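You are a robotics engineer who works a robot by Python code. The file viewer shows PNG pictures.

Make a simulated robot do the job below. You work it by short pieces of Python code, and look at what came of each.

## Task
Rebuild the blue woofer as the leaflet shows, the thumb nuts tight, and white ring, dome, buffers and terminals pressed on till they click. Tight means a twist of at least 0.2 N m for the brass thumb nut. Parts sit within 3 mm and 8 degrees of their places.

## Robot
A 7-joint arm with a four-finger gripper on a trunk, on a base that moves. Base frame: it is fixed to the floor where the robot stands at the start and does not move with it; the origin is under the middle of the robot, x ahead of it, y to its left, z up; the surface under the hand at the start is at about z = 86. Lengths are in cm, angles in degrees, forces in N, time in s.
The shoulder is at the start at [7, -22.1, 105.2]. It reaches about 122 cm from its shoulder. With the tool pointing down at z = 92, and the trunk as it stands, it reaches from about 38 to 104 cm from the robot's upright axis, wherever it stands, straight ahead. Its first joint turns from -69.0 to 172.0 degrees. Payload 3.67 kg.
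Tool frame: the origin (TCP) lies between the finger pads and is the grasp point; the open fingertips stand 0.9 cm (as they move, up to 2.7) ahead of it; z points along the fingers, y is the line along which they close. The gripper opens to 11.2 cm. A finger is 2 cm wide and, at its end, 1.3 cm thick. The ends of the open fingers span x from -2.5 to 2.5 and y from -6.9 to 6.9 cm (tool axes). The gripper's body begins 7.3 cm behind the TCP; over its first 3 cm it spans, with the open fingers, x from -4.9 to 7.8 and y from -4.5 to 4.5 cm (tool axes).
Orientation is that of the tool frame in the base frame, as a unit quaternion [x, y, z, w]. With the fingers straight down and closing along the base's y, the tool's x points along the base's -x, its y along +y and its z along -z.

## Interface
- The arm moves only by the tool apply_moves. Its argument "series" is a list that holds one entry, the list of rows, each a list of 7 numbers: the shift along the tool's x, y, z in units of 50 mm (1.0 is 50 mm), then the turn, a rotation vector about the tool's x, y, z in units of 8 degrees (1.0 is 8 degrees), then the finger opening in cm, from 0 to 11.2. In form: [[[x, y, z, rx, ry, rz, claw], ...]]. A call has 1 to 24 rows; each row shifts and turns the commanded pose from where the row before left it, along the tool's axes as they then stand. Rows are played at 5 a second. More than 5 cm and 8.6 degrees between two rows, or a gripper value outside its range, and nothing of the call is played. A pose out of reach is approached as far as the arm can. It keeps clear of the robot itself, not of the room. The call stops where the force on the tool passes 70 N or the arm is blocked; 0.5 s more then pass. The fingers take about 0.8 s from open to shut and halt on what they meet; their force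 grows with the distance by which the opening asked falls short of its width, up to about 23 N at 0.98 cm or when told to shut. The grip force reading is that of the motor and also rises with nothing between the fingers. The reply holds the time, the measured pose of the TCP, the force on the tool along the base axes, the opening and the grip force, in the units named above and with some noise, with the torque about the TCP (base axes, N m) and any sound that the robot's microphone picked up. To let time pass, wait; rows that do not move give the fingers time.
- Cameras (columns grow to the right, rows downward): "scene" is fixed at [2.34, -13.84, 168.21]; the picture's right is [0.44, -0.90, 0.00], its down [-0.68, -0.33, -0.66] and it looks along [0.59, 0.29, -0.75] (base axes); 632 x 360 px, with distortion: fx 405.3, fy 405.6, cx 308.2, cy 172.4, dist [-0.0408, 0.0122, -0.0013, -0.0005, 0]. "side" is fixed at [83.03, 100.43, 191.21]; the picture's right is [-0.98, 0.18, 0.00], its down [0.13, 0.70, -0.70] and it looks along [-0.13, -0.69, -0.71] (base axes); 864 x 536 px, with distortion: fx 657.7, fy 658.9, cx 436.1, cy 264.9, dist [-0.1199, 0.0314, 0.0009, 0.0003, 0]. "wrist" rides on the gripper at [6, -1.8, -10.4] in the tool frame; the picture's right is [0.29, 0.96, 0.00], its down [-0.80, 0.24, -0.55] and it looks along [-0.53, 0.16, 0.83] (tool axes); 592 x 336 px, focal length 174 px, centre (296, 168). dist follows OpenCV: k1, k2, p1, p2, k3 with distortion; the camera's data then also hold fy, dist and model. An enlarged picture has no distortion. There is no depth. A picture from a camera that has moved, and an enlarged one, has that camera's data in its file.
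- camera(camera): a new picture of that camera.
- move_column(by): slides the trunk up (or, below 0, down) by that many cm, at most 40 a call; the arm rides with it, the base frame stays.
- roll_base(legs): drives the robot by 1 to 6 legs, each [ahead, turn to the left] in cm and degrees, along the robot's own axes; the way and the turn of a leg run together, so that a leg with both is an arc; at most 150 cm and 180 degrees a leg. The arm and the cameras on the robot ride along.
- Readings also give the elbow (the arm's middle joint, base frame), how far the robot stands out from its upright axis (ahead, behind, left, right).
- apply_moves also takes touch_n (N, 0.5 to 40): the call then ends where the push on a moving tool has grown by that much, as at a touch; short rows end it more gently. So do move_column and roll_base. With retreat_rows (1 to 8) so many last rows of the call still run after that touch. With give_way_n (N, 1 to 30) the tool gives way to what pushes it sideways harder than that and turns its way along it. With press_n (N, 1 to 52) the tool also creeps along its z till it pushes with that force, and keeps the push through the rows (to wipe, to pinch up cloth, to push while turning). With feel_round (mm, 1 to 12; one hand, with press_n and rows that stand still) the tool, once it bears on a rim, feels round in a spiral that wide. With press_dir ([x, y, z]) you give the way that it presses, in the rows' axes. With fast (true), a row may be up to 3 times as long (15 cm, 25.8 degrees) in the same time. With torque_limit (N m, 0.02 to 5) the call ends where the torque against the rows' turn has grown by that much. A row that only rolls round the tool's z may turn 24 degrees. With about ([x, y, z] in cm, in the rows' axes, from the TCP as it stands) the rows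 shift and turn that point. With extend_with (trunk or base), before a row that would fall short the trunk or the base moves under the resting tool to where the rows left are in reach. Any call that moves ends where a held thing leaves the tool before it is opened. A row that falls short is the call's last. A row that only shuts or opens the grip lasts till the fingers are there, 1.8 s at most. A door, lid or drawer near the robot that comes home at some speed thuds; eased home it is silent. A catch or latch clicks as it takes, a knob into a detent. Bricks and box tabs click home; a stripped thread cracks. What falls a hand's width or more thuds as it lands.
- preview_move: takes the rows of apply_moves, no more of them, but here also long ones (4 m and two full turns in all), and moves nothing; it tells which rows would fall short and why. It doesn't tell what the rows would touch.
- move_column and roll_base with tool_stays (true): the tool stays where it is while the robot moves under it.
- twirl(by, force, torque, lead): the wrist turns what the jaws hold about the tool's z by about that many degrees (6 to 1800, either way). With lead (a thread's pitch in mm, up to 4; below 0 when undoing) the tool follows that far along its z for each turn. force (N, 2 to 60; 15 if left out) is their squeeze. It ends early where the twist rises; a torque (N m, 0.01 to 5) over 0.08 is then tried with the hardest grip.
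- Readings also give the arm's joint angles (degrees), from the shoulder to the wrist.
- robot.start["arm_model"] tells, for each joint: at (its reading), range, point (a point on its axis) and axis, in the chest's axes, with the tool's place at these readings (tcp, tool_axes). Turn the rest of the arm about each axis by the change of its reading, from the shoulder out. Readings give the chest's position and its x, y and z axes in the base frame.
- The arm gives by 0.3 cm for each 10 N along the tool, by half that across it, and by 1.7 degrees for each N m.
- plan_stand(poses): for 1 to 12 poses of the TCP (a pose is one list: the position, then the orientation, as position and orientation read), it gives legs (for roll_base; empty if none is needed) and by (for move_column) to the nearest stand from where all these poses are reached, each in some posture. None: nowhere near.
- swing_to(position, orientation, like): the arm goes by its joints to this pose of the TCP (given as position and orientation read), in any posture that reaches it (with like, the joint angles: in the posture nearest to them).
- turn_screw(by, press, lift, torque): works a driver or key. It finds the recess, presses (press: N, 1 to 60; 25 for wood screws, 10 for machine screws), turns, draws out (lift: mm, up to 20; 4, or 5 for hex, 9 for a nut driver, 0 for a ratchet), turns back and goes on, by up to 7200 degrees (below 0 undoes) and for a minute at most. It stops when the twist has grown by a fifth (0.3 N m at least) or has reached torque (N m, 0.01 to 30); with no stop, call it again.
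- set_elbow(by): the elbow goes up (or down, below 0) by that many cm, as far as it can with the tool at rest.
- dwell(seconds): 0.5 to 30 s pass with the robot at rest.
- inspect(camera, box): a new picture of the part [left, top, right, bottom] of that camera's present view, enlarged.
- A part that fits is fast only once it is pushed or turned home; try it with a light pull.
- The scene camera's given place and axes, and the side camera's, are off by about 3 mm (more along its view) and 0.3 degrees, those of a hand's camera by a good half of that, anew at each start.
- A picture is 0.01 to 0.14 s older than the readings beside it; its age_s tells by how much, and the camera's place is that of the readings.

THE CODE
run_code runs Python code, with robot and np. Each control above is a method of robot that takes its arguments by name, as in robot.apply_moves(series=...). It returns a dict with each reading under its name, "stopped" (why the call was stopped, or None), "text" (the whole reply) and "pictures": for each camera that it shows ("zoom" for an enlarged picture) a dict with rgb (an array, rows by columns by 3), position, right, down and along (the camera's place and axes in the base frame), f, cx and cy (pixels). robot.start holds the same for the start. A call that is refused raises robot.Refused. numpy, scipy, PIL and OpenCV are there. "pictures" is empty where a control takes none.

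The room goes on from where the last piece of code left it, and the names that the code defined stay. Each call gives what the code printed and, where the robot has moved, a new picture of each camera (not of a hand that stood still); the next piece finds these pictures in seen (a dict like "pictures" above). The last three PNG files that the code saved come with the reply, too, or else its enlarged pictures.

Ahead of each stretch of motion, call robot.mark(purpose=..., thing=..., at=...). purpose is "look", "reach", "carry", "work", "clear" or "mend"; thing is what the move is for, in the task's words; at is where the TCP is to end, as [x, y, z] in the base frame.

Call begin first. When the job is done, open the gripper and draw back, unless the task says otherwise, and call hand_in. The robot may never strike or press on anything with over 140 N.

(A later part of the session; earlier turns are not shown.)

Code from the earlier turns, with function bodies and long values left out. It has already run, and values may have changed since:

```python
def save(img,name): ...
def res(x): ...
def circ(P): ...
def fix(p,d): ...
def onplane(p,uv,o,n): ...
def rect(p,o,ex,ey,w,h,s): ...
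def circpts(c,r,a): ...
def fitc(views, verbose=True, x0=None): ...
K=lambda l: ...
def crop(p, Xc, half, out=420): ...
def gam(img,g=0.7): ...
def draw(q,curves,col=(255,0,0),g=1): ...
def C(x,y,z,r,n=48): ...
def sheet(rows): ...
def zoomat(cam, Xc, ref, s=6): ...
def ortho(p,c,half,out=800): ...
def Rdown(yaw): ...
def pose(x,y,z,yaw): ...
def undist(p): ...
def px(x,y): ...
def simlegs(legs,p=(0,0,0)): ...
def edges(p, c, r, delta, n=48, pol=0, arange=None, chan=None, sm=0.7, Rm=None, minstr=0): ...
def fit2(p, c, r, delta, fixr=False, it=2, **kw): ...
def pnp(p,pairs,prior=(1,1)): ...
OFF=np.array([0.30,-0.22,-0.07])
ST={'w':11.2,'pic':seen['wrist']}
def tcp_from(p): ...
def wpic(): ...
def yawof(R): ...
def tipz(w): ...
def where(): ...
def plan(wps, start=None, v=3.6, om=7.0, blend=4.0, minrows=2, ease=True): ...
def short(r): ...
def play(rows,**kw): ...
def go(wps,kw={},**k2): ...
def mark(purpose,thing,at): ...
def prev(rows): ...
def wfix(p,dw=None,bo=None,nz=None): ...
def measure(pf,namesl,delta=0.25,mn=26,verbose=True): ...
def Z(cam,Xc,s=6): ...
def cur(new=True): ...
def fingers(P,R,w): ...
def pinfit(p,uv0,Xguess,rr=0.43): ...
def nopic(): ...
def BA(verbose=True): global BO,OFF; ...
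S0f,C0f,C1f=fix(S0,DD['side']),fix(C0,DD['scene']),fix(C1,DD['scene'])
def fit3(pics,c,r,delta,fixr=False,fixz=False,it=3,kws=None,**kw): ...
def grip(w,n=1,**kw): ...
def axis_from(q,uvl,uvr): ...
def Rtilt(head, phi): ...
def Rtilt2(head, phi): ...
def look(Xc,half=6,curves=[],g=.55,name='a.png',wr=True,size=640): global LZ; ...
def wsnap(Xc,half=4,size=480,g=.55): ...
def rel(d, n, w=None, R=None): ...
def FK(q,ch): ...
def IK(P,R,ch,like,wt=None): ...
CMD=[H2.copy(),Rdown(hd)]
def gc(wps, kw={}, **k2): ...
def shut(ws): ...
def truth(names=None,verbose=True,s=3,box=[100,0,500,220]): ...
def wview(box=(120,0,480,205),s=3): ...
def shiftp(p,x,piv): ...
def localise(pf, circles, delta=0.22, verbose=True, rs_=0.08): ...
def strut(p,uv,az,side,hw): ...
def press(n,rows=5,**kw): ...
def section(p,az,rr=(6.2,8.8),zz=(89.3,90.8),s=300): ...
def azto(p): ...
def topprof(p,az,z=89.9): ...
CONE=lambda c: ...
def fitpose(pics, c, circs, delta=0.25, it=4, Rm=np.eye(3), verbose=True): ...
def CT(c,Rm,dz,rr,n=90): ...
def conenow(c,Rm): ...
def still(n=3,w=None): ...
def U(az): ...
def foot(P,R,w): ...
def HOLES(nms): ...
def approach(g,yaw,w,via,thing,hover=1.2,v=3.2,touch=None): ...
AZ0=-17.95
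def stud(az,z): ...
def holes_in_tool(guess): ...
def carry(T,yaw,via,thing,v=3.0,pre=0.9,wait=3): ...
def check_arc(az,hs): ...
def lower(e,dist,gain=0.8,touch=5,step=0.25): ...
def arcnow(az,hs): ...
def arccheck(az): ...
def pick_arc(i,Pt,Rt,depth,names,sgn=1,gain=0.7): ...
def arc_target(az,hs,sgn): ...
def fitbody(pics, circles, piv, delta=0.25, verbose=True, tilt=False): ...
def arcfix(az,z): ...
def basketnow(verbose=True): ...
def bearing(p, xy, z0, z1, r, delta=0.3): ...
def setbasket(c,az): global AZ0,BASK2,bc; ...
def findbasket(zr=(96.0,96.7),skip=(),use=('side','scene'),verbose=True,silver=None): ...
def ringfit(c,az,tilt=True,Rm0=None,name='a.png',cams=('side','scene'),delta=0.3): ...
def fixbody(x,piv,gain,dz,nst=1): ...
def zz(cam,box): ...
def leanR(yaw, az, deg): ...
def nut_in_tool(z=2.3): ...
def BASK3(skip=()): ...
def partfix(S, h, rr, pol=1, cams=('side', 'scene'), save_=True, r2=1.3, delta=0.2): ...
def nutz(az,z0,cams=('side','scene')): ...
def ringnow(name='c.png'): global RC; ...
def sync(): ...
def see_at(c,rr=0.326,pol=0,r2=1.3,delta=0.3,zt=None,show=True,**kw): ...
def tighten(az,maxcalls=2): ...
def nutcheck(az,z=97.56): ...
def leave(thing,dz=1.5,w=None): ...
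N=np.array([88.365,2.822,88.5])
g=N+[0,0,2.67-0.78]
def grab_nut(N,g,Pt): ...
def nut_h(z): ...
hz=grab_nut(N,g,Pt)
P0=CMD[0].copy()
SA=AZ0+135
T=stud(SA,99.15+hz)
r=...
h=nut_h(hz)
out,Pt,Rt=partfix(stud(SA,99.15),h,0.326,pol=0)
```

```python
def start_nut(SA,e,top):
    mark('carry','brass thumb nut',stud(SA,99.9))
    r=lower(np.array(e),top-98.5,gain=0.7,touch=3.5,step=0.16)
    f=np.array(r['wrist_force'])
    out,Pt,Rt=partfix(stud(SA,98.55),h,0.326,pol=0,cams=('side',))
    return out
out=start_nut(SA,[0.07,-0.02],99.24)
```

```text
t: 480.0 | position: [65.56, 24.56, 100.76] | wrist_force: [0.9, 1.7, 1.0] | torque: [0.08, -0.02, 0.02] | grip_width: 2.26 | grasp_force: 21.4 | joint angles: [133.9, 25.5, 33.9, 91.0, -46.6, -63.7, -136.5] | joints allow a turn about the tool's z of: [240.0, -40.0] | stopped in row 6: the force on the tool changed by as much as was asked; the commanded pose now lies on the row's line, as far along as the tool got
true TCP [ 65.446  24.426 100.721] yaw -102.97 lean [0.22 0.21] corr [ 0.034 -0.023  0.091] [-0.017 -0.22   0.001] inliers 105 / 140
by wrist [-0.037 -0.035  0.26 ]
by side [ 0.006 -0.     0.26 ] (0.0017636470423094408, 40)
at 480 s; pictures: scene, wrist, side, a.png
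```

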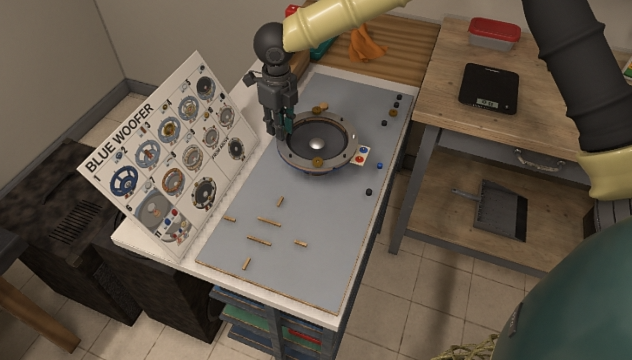

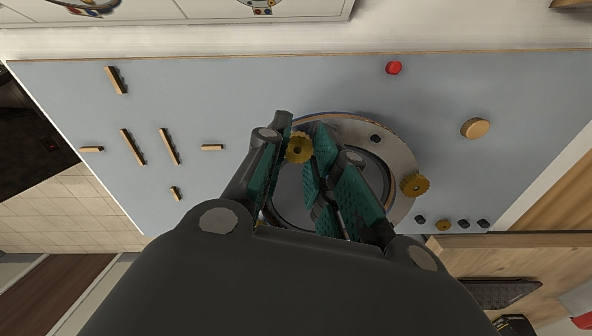

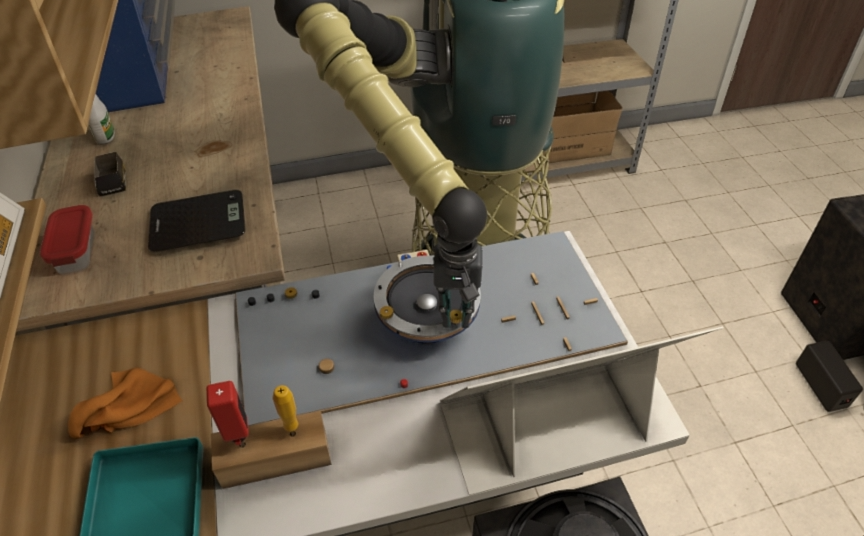

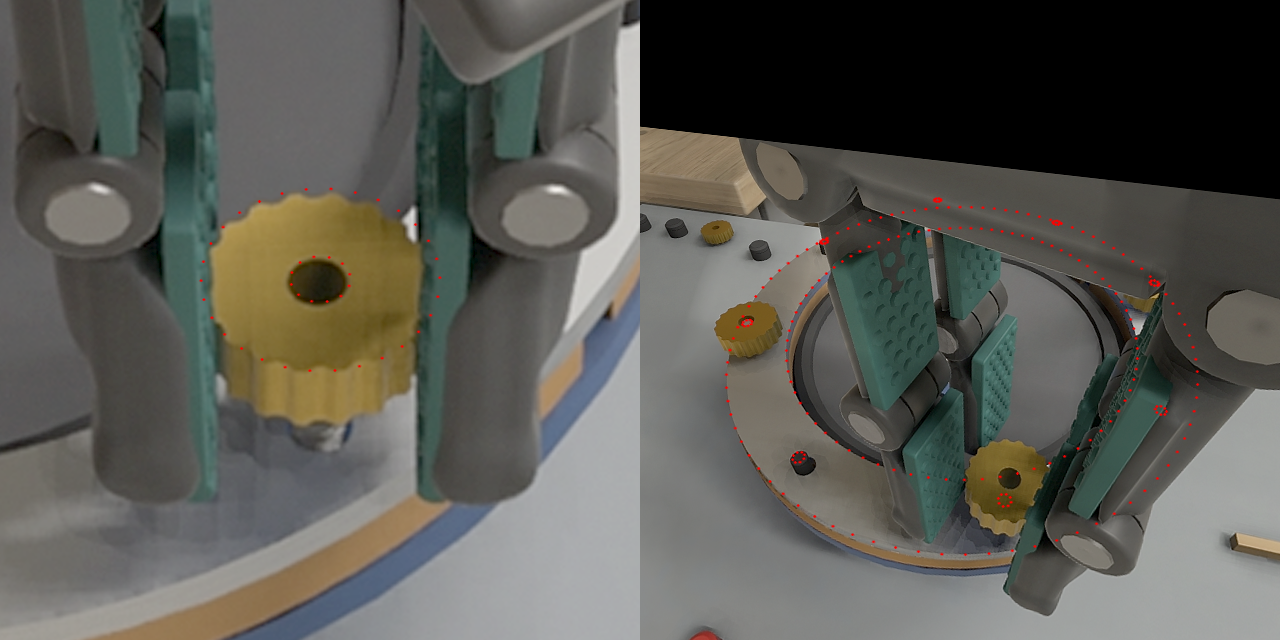

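```python
def seat_nut(SA,d):
    mark('work','brass thumb nut',stud(SA,99.5))
    w=ST['w']
    rows=rel([d[0],d[1],0],1,R=CMD[1])+still(3)+[[0,0,0,0,0,1.4,w]]+[[0,0,0,0,0,2.6,w]]*7+[[0,0,0,0,0,1.3,w]]+still(1)
    r=play(rows,press_n=3,torque_limit=0.15); where(); nutz(SA,97.95); return r
r=seat_nut(SA,[0.02,0.05])
```

```text
t: 483.6 | position: [65.36, 24.52, 99.84] | wrist_force: [-1.0, 0.4, 2.1] | torque: [-0.02, -0.01, 0.01] | grip_width: 2.26 | grasp_force: 21.2 | joint angles: [142.0, -1.8, 0.8, 91.2, 1.4, -50.5, -3.3] | joints allow a turn about the tool's z of: [70.0, -210.0]
TCP(map) [65.442 24.494 99.921] yaw 89.78 lean [0.06 0.26]
side nut top z 97.964 side off [-0.024  0.005] (0.0027132723489643185, 40)
scene nut top z 98.020 side off [-0.073  0.12 ] (0.02149057283019762, 12)
at 484 s; pictures: scene, wrist, side, a.png
```

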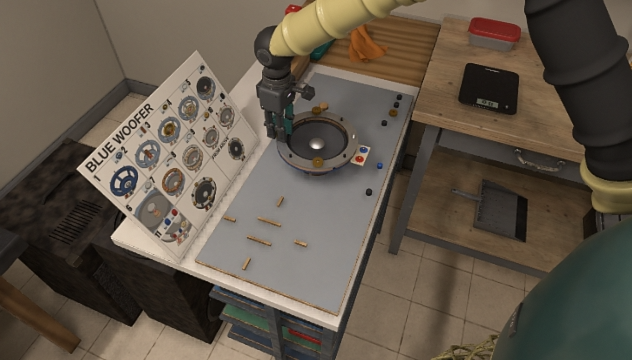

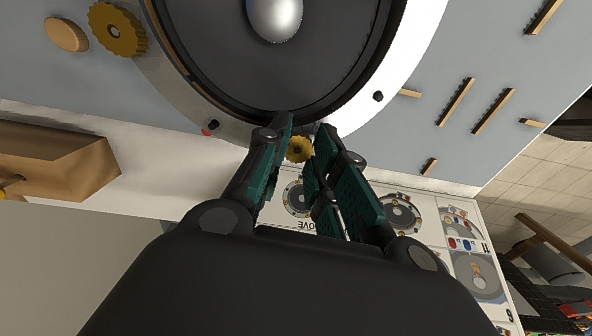

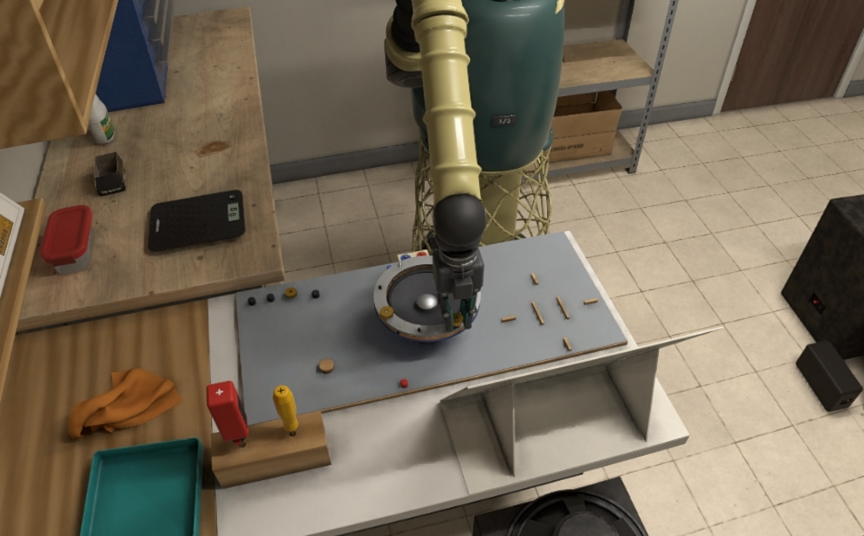

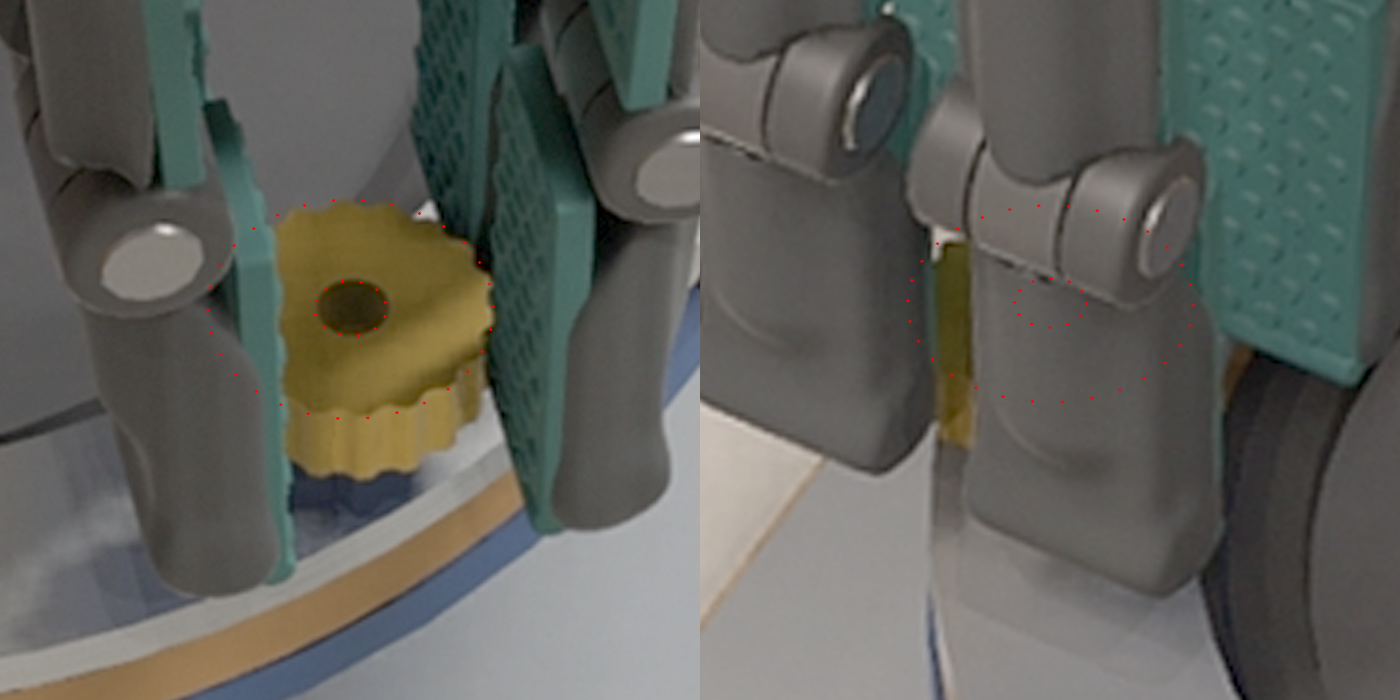

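```python
r=tighten(SA,2)
findbasket(zr=(96.4,96.8),silver=(96.45,97.15),skip=(1,3,5)); x=ringnow(); nutcheck(SA); h=nut_in_tool(1.9)
```

```text
{'t': 545.6, 'position': [65.41, 24.58, 99.68], 'mean force': [0.17, -0.35, -0.41], 'grip_width': 3.38, 'fingers rolled': 1130.0, 'strokes': 7, 'stopped': None} []
{'t': 582.0, 'position': [65.34, 24.67, 99.45], 'mean force': [-0.08, 0.02, 0.03], 'grip_width': 3.22, 'fingers rolled': 260.0, 'strokes': 5, 'stopped': 'the twist at the wrist rose to the torque asked for'} []
TCP(map) [65.282 24.653 99.439] yaw 173.58 lean [-0.17  0.22]
basket [69.539 16.175] az -18.38 n 20 inl 20 med 0.005
body shift [0.022 0.02  0.012] turn [0.027 0.085 0.   ] inliers 301 / 348
ring [69.493 16.107 96.284]
[65.486 24.513 97.56 ] (array([65.393, 24.465, 97.551,  0.326]), 0.001, 41)
hole in tool [ 0.057 -0.018  1.867] (0.001, 50)
at 582 s; pictures: scene, wrist, side, a.png, b.png
```

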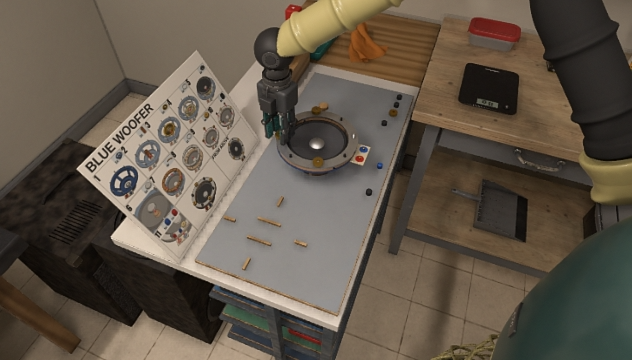

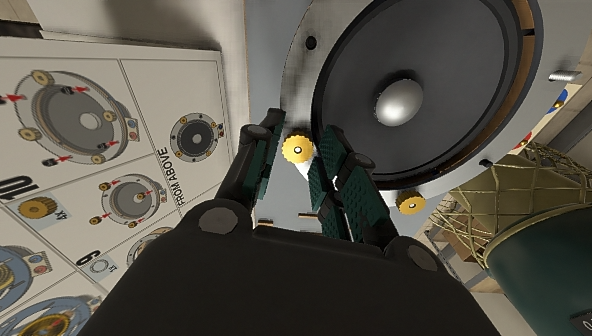

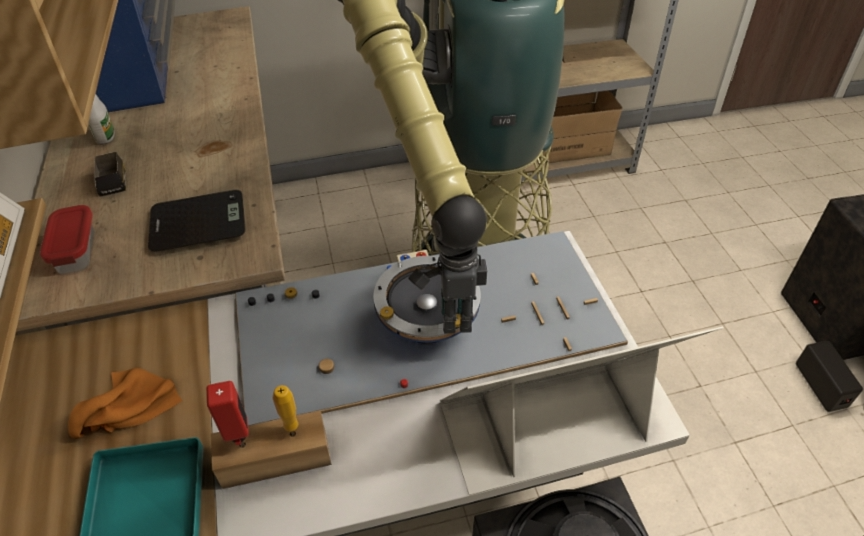

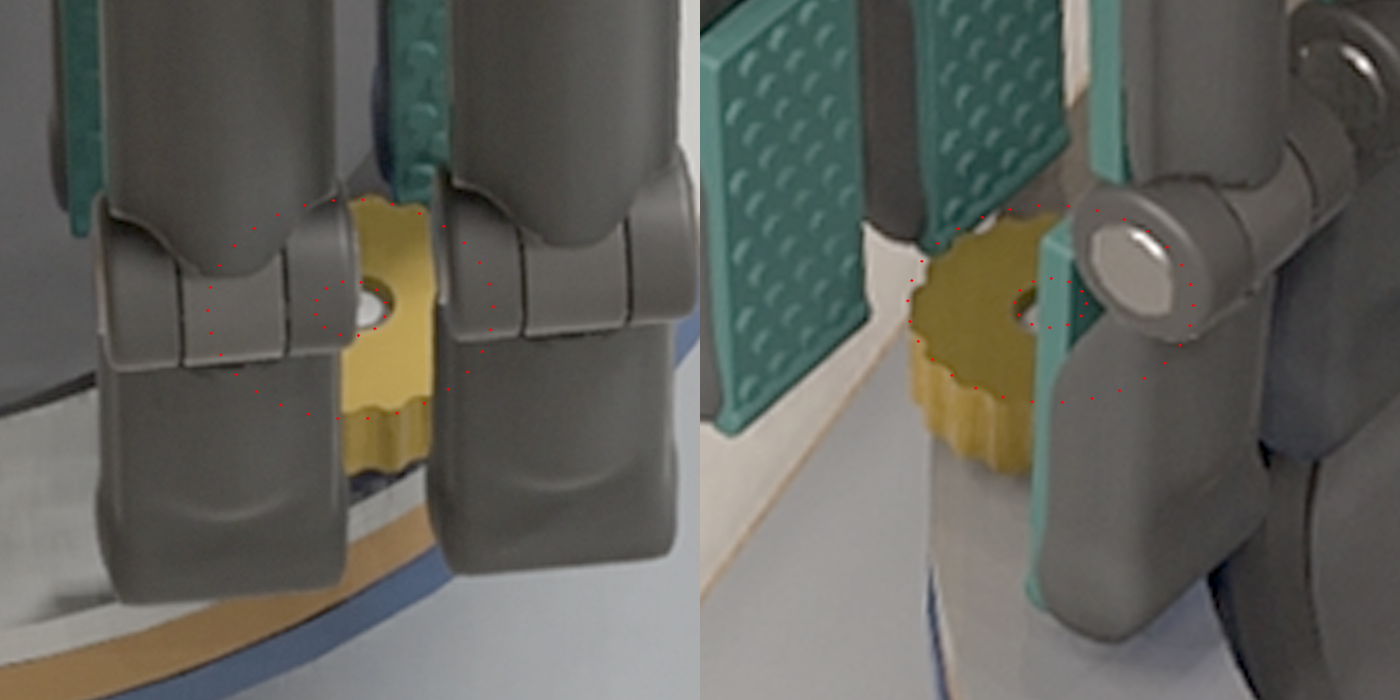

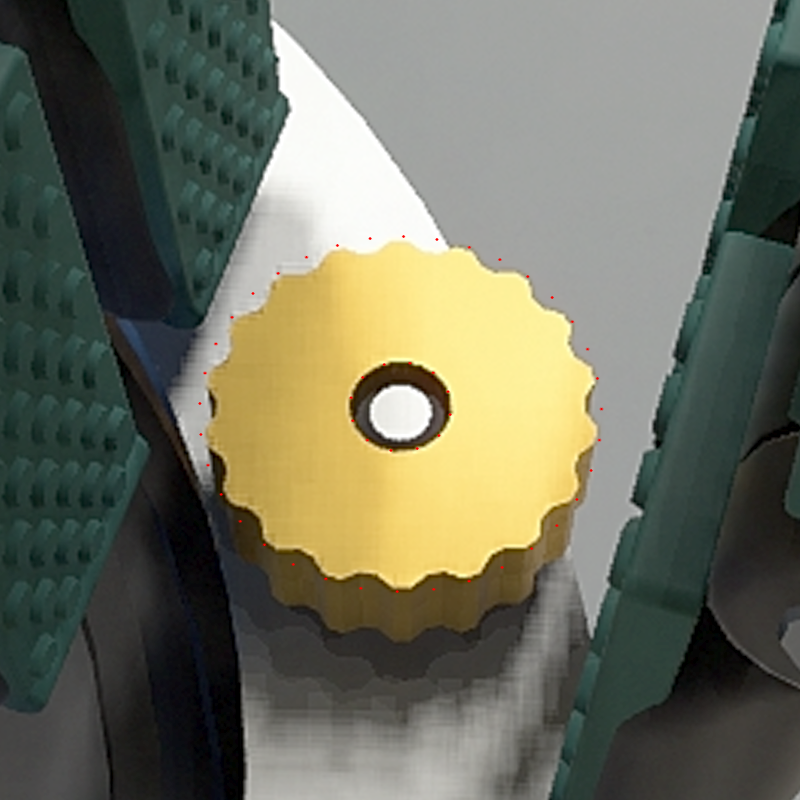

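```python
P0=leave('brass thumb nut',w=3.4)
N=np.array([96.718,3.489,88.5]); g=N+[0,0,2.67-0.78]
mark('reach','brass thumb nut',g)
gc([(P0+[0.3,-0.3,3.3],175,3.5),(np.r_[g[:2]+[-3,2],101.8],184,3.5),(g+[0,0,4.5],185,3.5),(g+[0,0,1.15],None,3.5)],v=3.2,blend=2.5)
play(still(2))
Pt,Rt=see_at(N)
look(N+[1,0.5,1],7,fingers(Pt,Rt,3.5),size=800,wr=False)
findbasket(zr=(96.4,96.8),silver=(96.45,97.15),skip=(1,3,5)); x=ringnow()
```

```text
t: 583.0 | position: [65.43, 24.62, 101.01] | wrist_force: [-0.4, -0.2, 1.4] | torque: [0.0, -0.03, 0.0] | grip_width: 3.45 | grasp_force: 0.1 | joint angles: [140.1, 13.7, 17.9, 90.8, -26.4, -55.4, -66.7] | joints allow a turn about the tool's z of: [150.0, -130.0]
t: 586.9 | position: [97.06, 3.64, 91.37] | wrist_force: [-0.1, -0.6, -0.3] | torque: [-0.01, -0.03, -0.01] | grip_width: 3.45 | grasp_force: 0.0 | joint angles: [155.3, 41.1, -6.9, 109.2, -47.9, -47.1, -89.1] | joints allow a turn about the tool's z of: [350.0, -100.0]
t: 587.4 | position: [97.04, 3.65, 91.39] | wrist_force: [1.0, 0.7, 0.1] | mean force: [0.13, 0.13, 0.06] | torque: [0.02, 0.01, 0.01] | grip_width: 3.45 | grasp_force: 0.1 | joint angles: [155.3, 41.1, -6.9, 109.2, -48.0, -47.1, -89.0] | joints allow a turn about the tool's z of: [350.0, -100.0]
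seen off [ 0.118  0.031 -0.017] (0.001, 50) true TCP [96.888  3.47  91.456] CMD [96.718  3.489 91.54 ] thing in tool [-0.157 -0.05   2.957]
basket [69.537 16.177] az -18.36 n 20 inl 20 med 0.007
body shift [-0.007  0.004  0.008] turn [0.002 0.035 0.   ] inliers 390 / 405
ring [69.486 16.11  96.28 ]
at 587 s; pictures: scene, wrist, side, b.png, a.png
```

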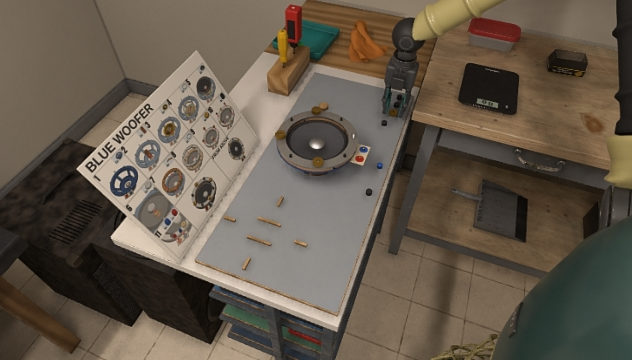

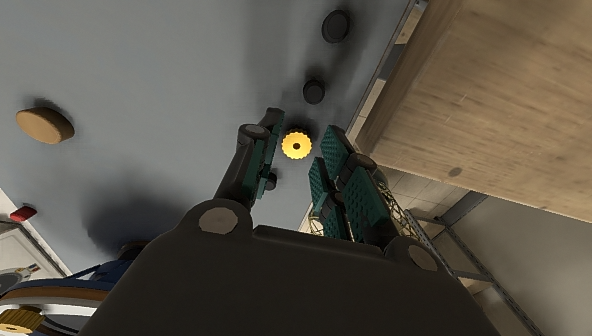

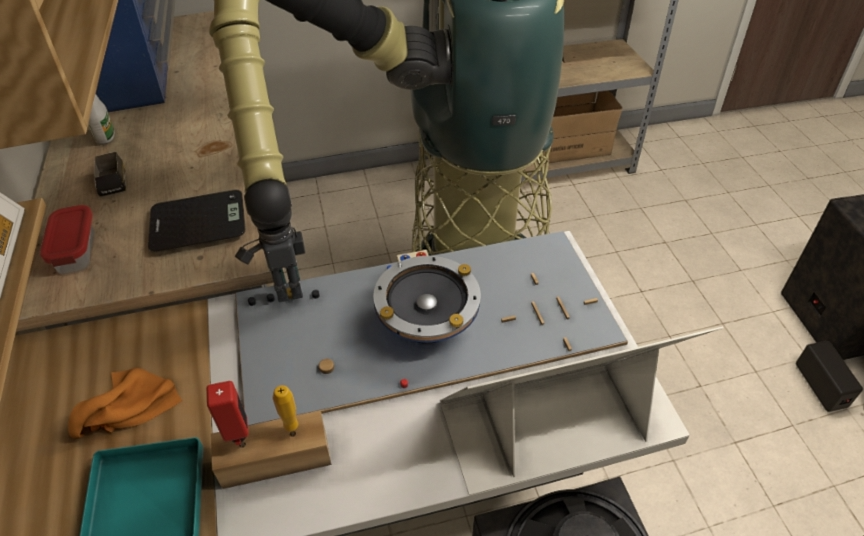

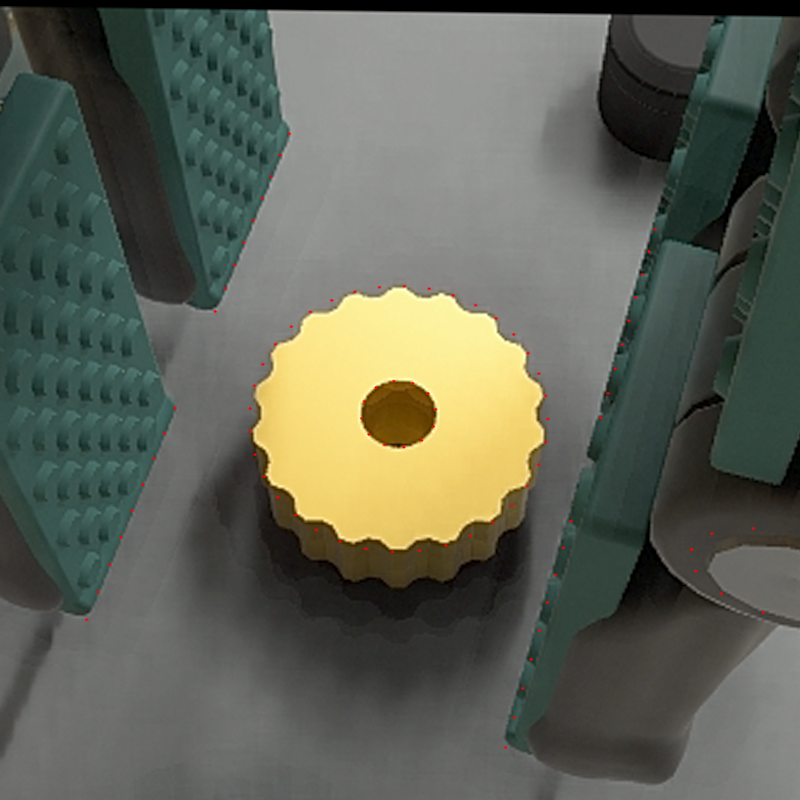

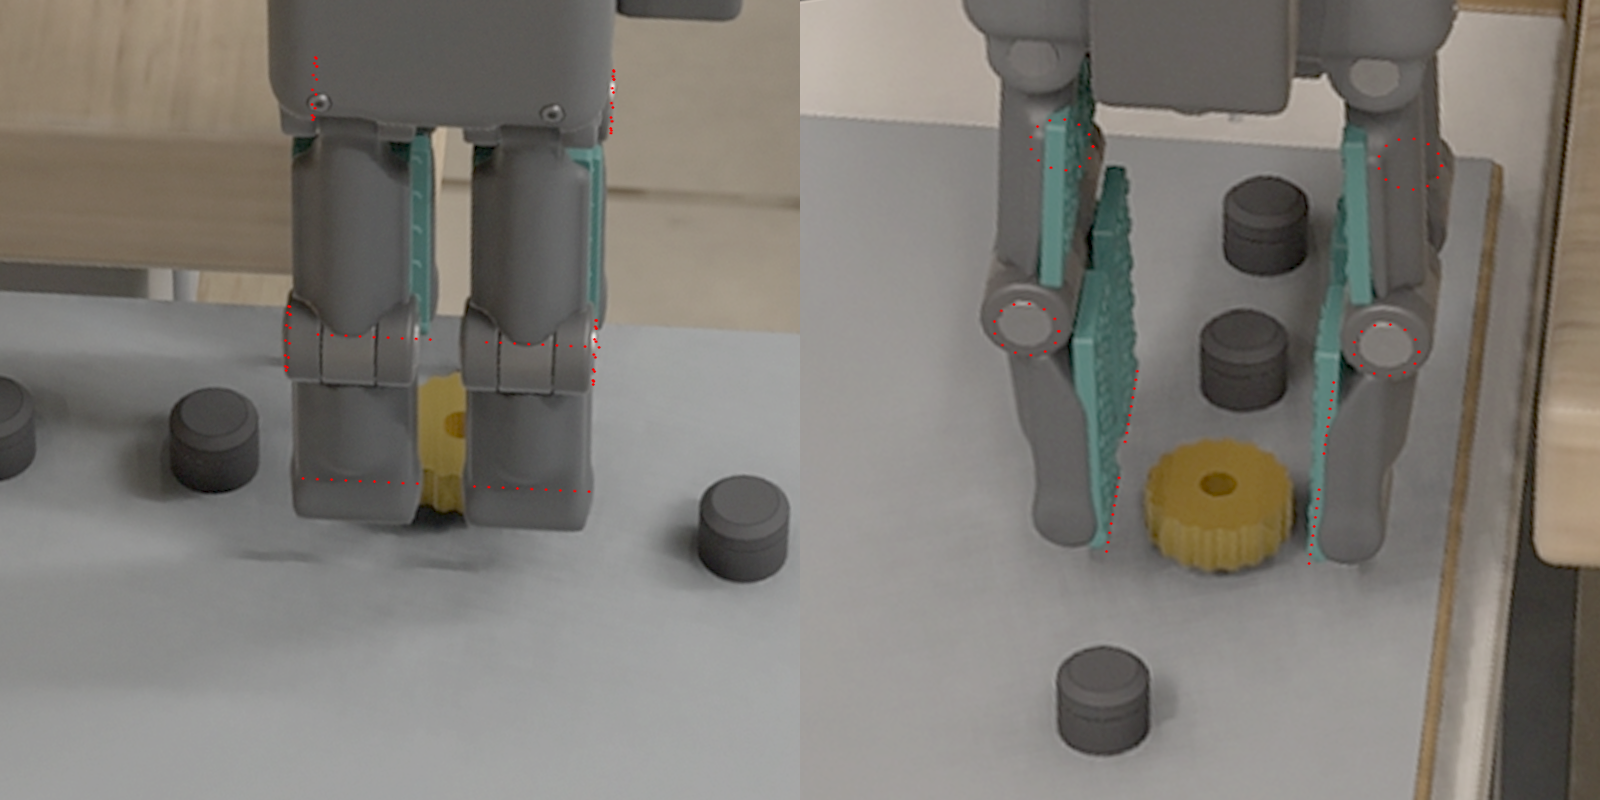

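```python
hz=grab_nut(N,g,Pt); P0=CMD[0].copy()
SA=AZ0+315; T=stud(SA,99.15+hz)
r=carry(T,262,[(P0+[0,0,2.5],None,None),(np.r_[P0[:2]+[-5,1.0],102.0],212,None),(np.r_[T[:2]+[2.0,-0.4],103.3],259,None)],'brass thumb nut',v=3.0,pre=0.8)
h=nut_h(hz)
out,Pt,Rt=partfix(stud(SA,99.15),h,0.326,pol=0)
```

```text
t: 588.8 | position: [96.98, 3.55, 90.44] | wrist_force: [-0.4, 1.0, -0.2] | torque: [0.01, 0.01, 0.02] | grip_width: 3.45 | grasp_force: 0.0 | joint angles: [154.4, 41.1, -7.0, 109.4, -48.3, -46.0, -88.7] | joints allow a turn about the tool's z of: [350.0, -100.0]
seen off [ 0.024 -0.044 -0.015] (0.001, 50) true TCP [96.782  3.367 90.407] CMD [96.718  3.489 90.39 ] thing in tool [-0.052 -0.138  1.907]
t: 589.3 | position: [96.83, 3.5, 90.45] | wrist_force: [-0.1, 0.3, 0.2] | torque: [0.02, -0.02, 0.0] | grip_width: 3.02 | grasp_force: 0.1 | joint angles: [154.4, 41.0, -6.9, 109.4, -48.3, -46.1, -88.7] | joints allow a turn about the tool's z of: [350.0, -100.0]
t: 590.9 | position: [96.81, 3.52, 90.5] | wrist_force: [1.7, 1.5, 1.3] | mean force: [0.0, 0.12, 0.51] | torque: [0.04, 0.0, 0.0] | grip_width: 2.09 | grasp_force: 21.9 | joint angles: [154.4, 40.8, -7.0, 109.5, -48.4, -45.8, -88.5] | joints allow a turn about the tool's z of: [350.0, -100.0]
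t: 594.5 | position: [73.64, 7.77, 102.22] | wrist_force: [-0.2, -0.1, -0.7] | torque: [0.01, -0.01, 0.02] | grip_width: 2.09 | grasp_force: 22.6 | joint angles: [151.7, 37.7, 22.5, 114.4, -51.5, -60.3, -139.1] | joints allow a turn about the tool's z of: [250.0, -40.0]
t: 596.0 | position: [73.66, 7.89, 101.27] | wrist_force: [0.5, -0.2, -0.6] | mean force: [-0.34, -0.36, -0.21] | torque: [-0.02, -0.01, 0.02] | grip_width: 2.09 | grasp_force: 21.5 | joint angles: [151.0, 37.6, 22.3, 114.5, -52.0, -59.4, -138.8] | joints allow a turn about the tool's z of: [250.0, -40.0]
hole in tool [ 0.099 -0.035  1.907] (0.007, 35)
true TCP [ 73.555   7.896 101.335] yaw -97.90 lean [ 0.04 -0.34] corr [0.049 0.068 0.122] [-0.162 -0.055 -0.003] inliers 122 / 127
by wrist [-0.158  0.096  0.278]
by side [-0.098  0.2    0.278] (0.0030525400000377123, 40)
by scene [-0.201  0.065  0.278] (0.021944149645117705, 8)
at 596 s; pictures: scene, wrist, side, a.png
```

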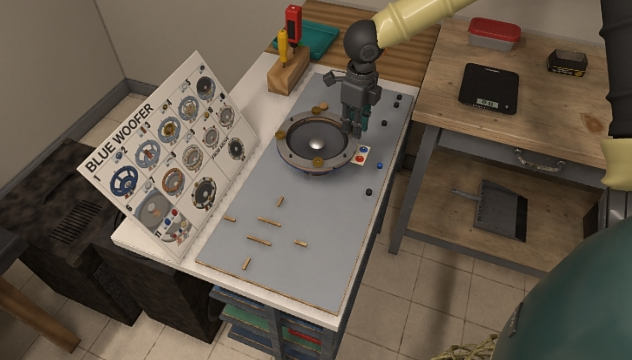

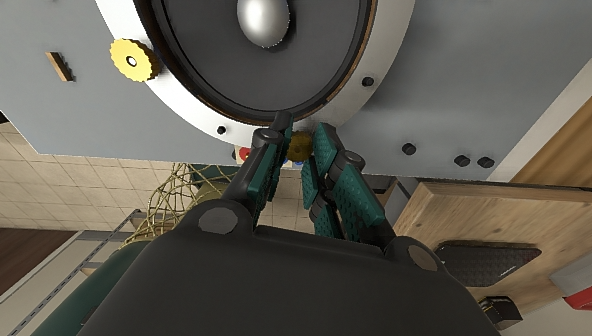

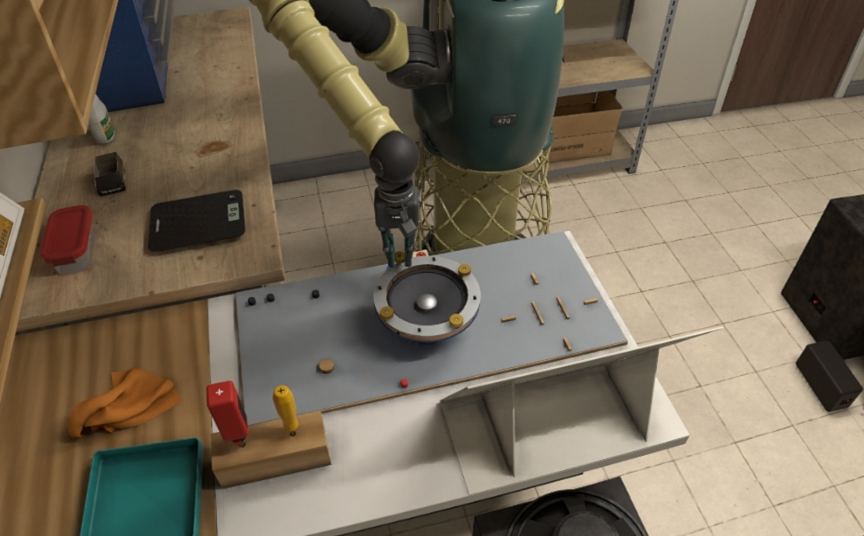

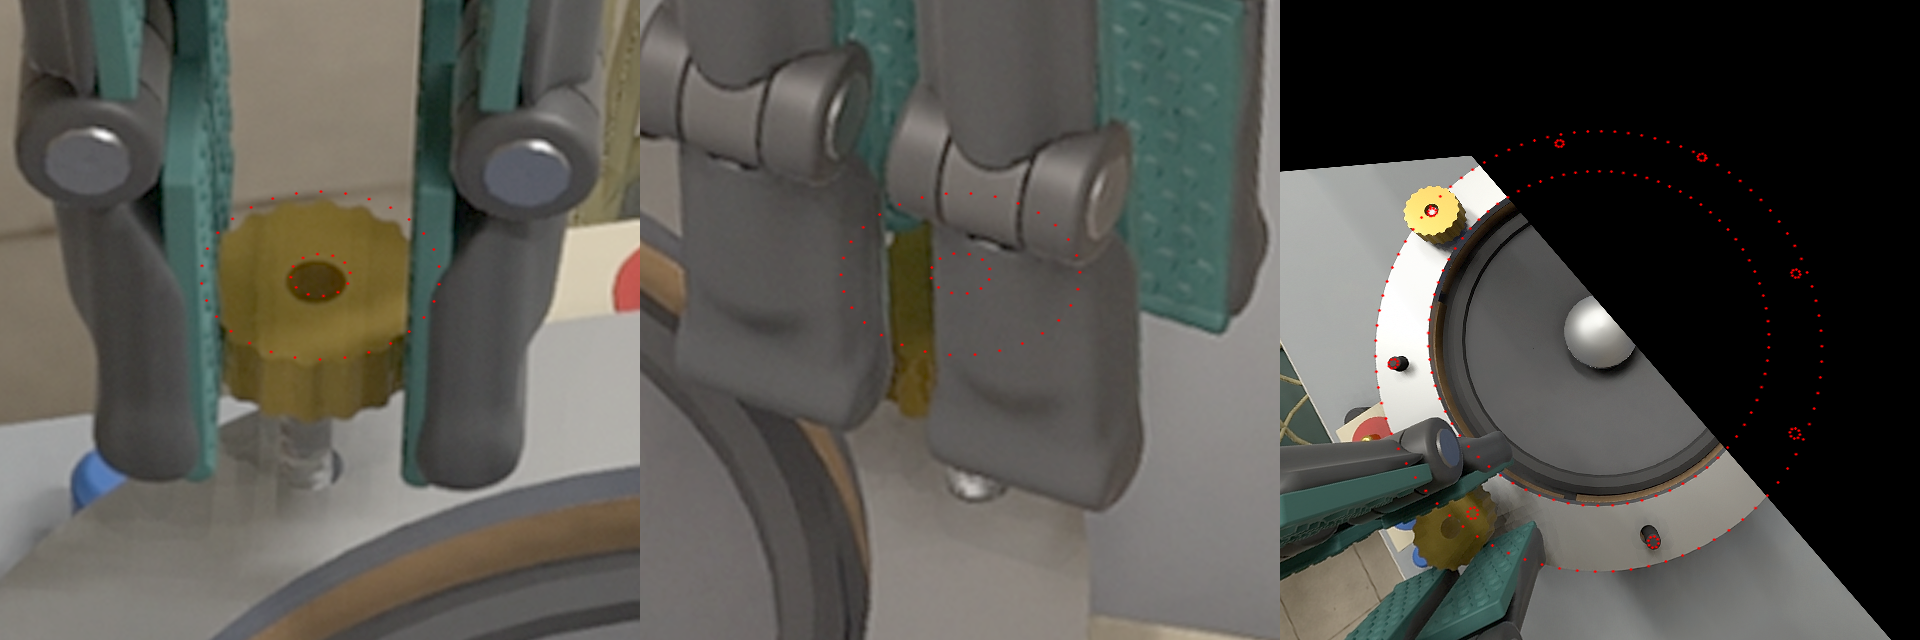

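```python
h=nut_h(2.02)
out=start_nut(SA,[-0.115,0.05],99.3)
```

```text
hole in tool [ 0.039 -0.02   2.02 ] (0.004, 40)
t: 597.5 | position: [73.91, 7.87, 100.5] | wrist_force: [-1.8, 3.1, 0.8] | torque: [0.09, 0.07, 0.01] | grip_width: 2.09 | grasp_force: 22.0 | joint angles: [150.6, 37.7, 21.9, 114.8, -52.5, -58.6, -138.6] | joints allow a turn about the tool's z of: [250.0, -40.0]
true TCP [ 73.738   7.886 100.586] yaw -97.86 lean [-0.08 -0.23] corr [-0.047  0.086  0.057] [-0.169 -0.072  0.   ] inliers 119 / 127
by wrist [0.028 0.028 0.016]
by side [0.051 0.073 0.016] (0.0032427158495504926, 40)
at 598 s; pictures: scene, wrist, side, a.png
```

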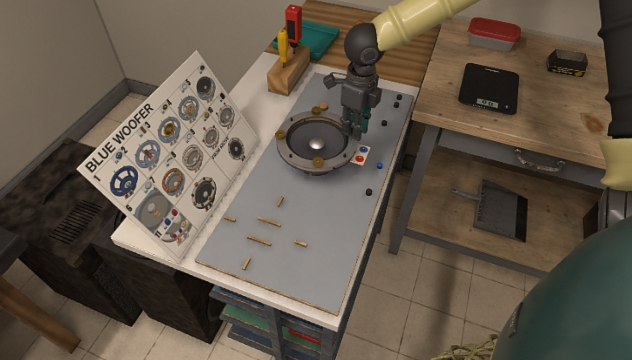

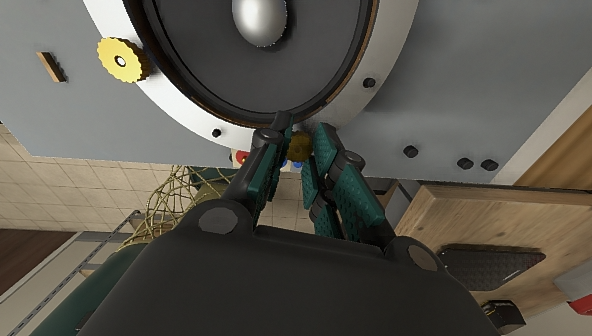

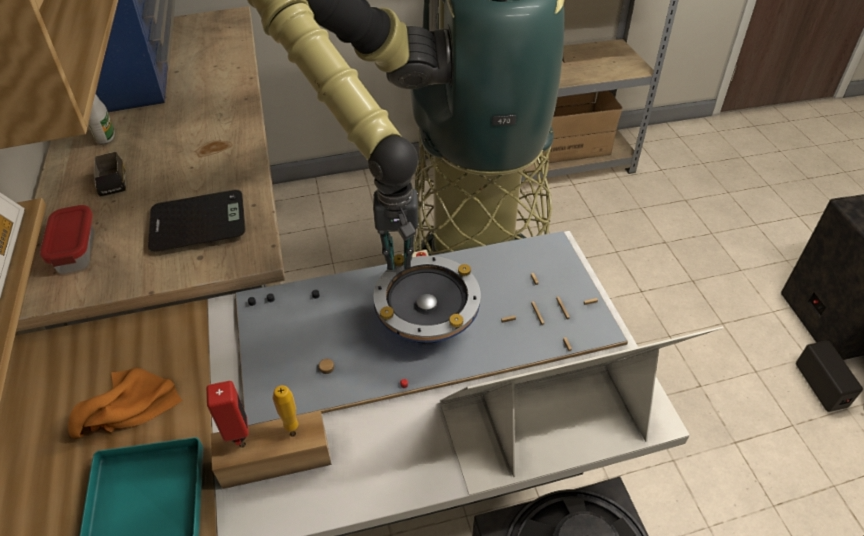

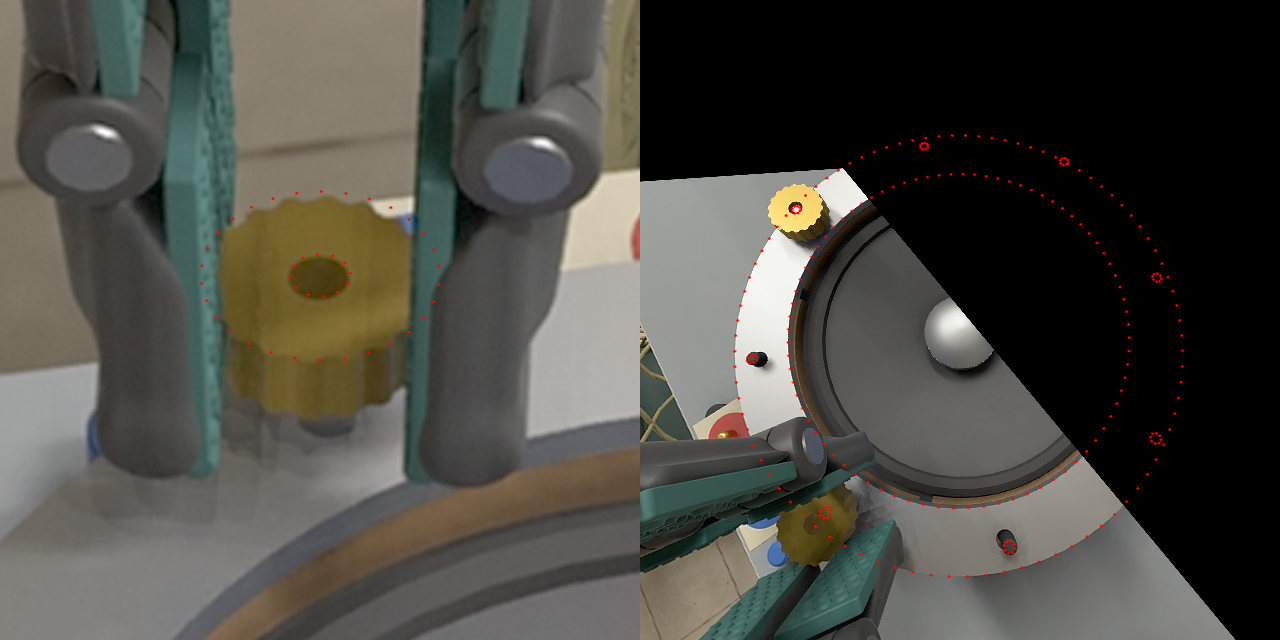

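```python
r=seat_nut(SA,[-0.04,0.06])
zt=r['position'][2]-2.0; print('top',zt,r['wrist_force'])
if zt<98.1 and not r['stopped']:
    if r['wrist_force'][2]>3: play(rel([0,0,0.1],1))
    r=tighten(SA,2)
    findbasket(zr=(96.4,96.8),skip=(1,3,5,7)); x=ringnow(); nutcheck(SA); h=nut_in_tool(1.9)
```

```text
t: 601.2 | position: [73.74, 7.95, 100.01] | wrist_force: [-4.0, 0.3, 2.5] | torque: [0.0, 0.01, 0.0] | grip_width: 2.09 | grasp_force: 21.9 | joint angles: [155.1, 3.1, -6.2, 114.9, -0.1, -40.2, -15.8] | joints allow a turn about the tool's z of: [80.0, -210.0]
TCP(map) [73.75   7.717 99.99 ] yaw 94.54 lean [ 0.02 -0.13]
side nut top z 97.957 side off [ 0.006 -0.001] (0.0017681509556270736, 40)
scene nut top z 97.935 side off [ 0.039 -0.128] (0.03312313949677573, 11)
top 98.01 [-4.0, 0.3, 2.5]
{'t': 664.6, 'position': [73.54, 7.88, 99.73], 'mean force': [-0.07, -0.3, -0.5], 'grip_width': 3.2, 'fingers rolled': 1140.0, 'strokes': 7, 'stopped': None} []
{'t': 692.1, 'position': [73.64, 7.8, 99.63], 'mean force': [0.41, 0.27, 0.13], 'grip_width': 3.15, 'fingers rolled': 143.0, 'strokes': 4, 'stopped': 'the twist at the wrist rose to the torque asked for'} []
TCP(map) [73.47   7.66  99.774] yaw 92.96 lean [-0.04  0.27]
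basket [69.546 16.084] az -19.46 n 21 inl 21 med 0.004
body shift [ 0.013 -0.099  0.008] turn [-0.028  0.009 -0.   ] inliers 336 / 367
ring [69.5   16.012 96.28 ]
[73.702  7.798 97.56 ] (array([73.562,  7.842, 97.691,  0.326]), 0.006, 52)
hole in tool [ 0.08  -0.026  1.978] (0.001, 40)
at 692 s; pictures: scene, wrist, side, a.png, b.png
```

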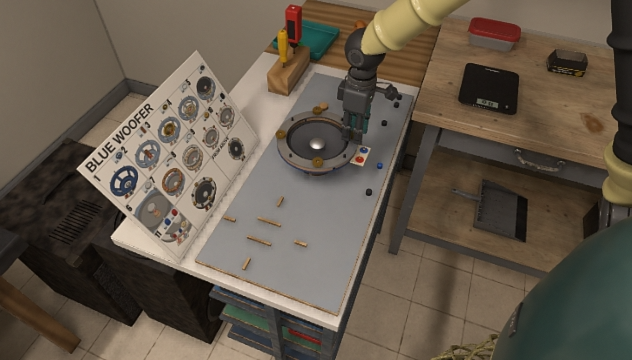

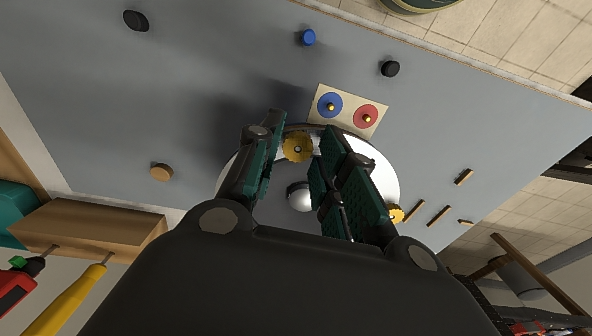

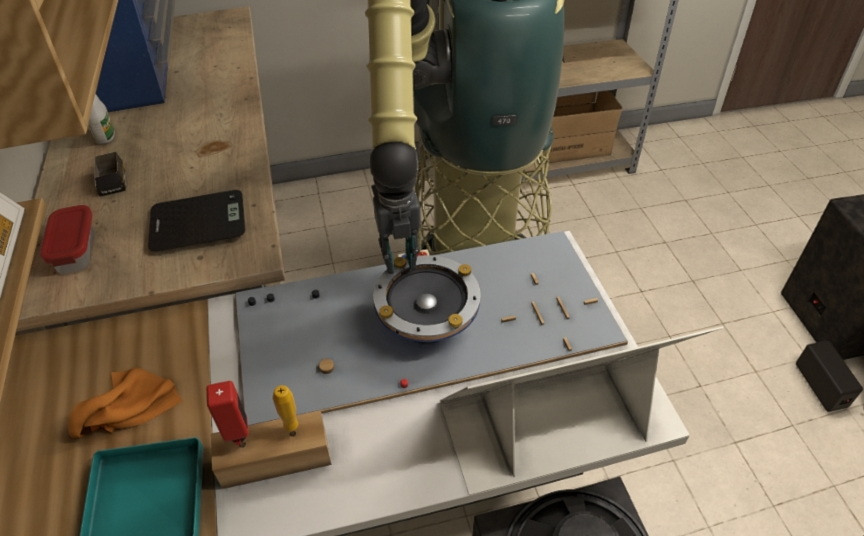

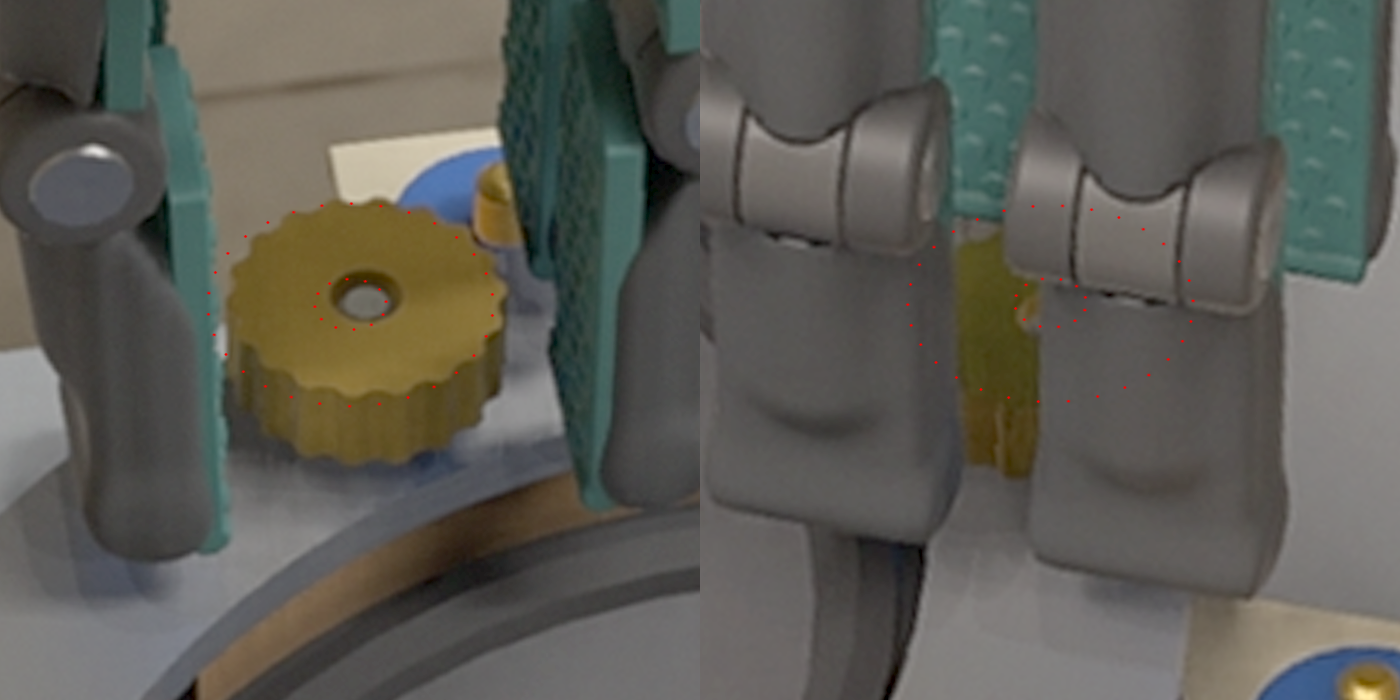

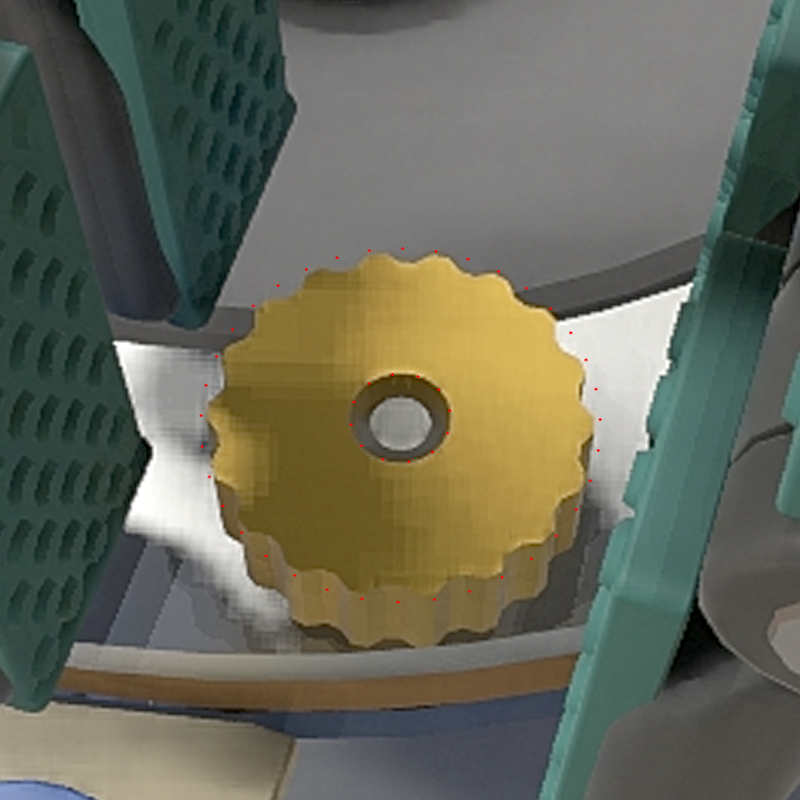

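```python
G={'b1':(65.4,-0.38),'b2':(91.47,4.5),'b3':(101.0,3.87),'b4':(104.9,4.2),'tb':(75.07,0.05),'tr':(76.35,30.15)}
ims=[]
for n,xy in G.items():
    c=np.r_[xy,88.45]; rr=0.8 if n[0]=='b' else 0.7
    ps=[Z('side',c),Z('scene',c)]
    if n in('b1','tb'): ps[0]=S0f if False else Z('wrist',c,5)
    ims.append(np.vstack([draw(crop(p,c-[0,0,.6],1.6,320),[C(*c,rr-0.2,16),C(*xy,87.2,rr,20)],g=.55) for p in ps]))
save(np.hstack(ims),'a.png')
```

```text
at 692 s; pictures: a.png
```

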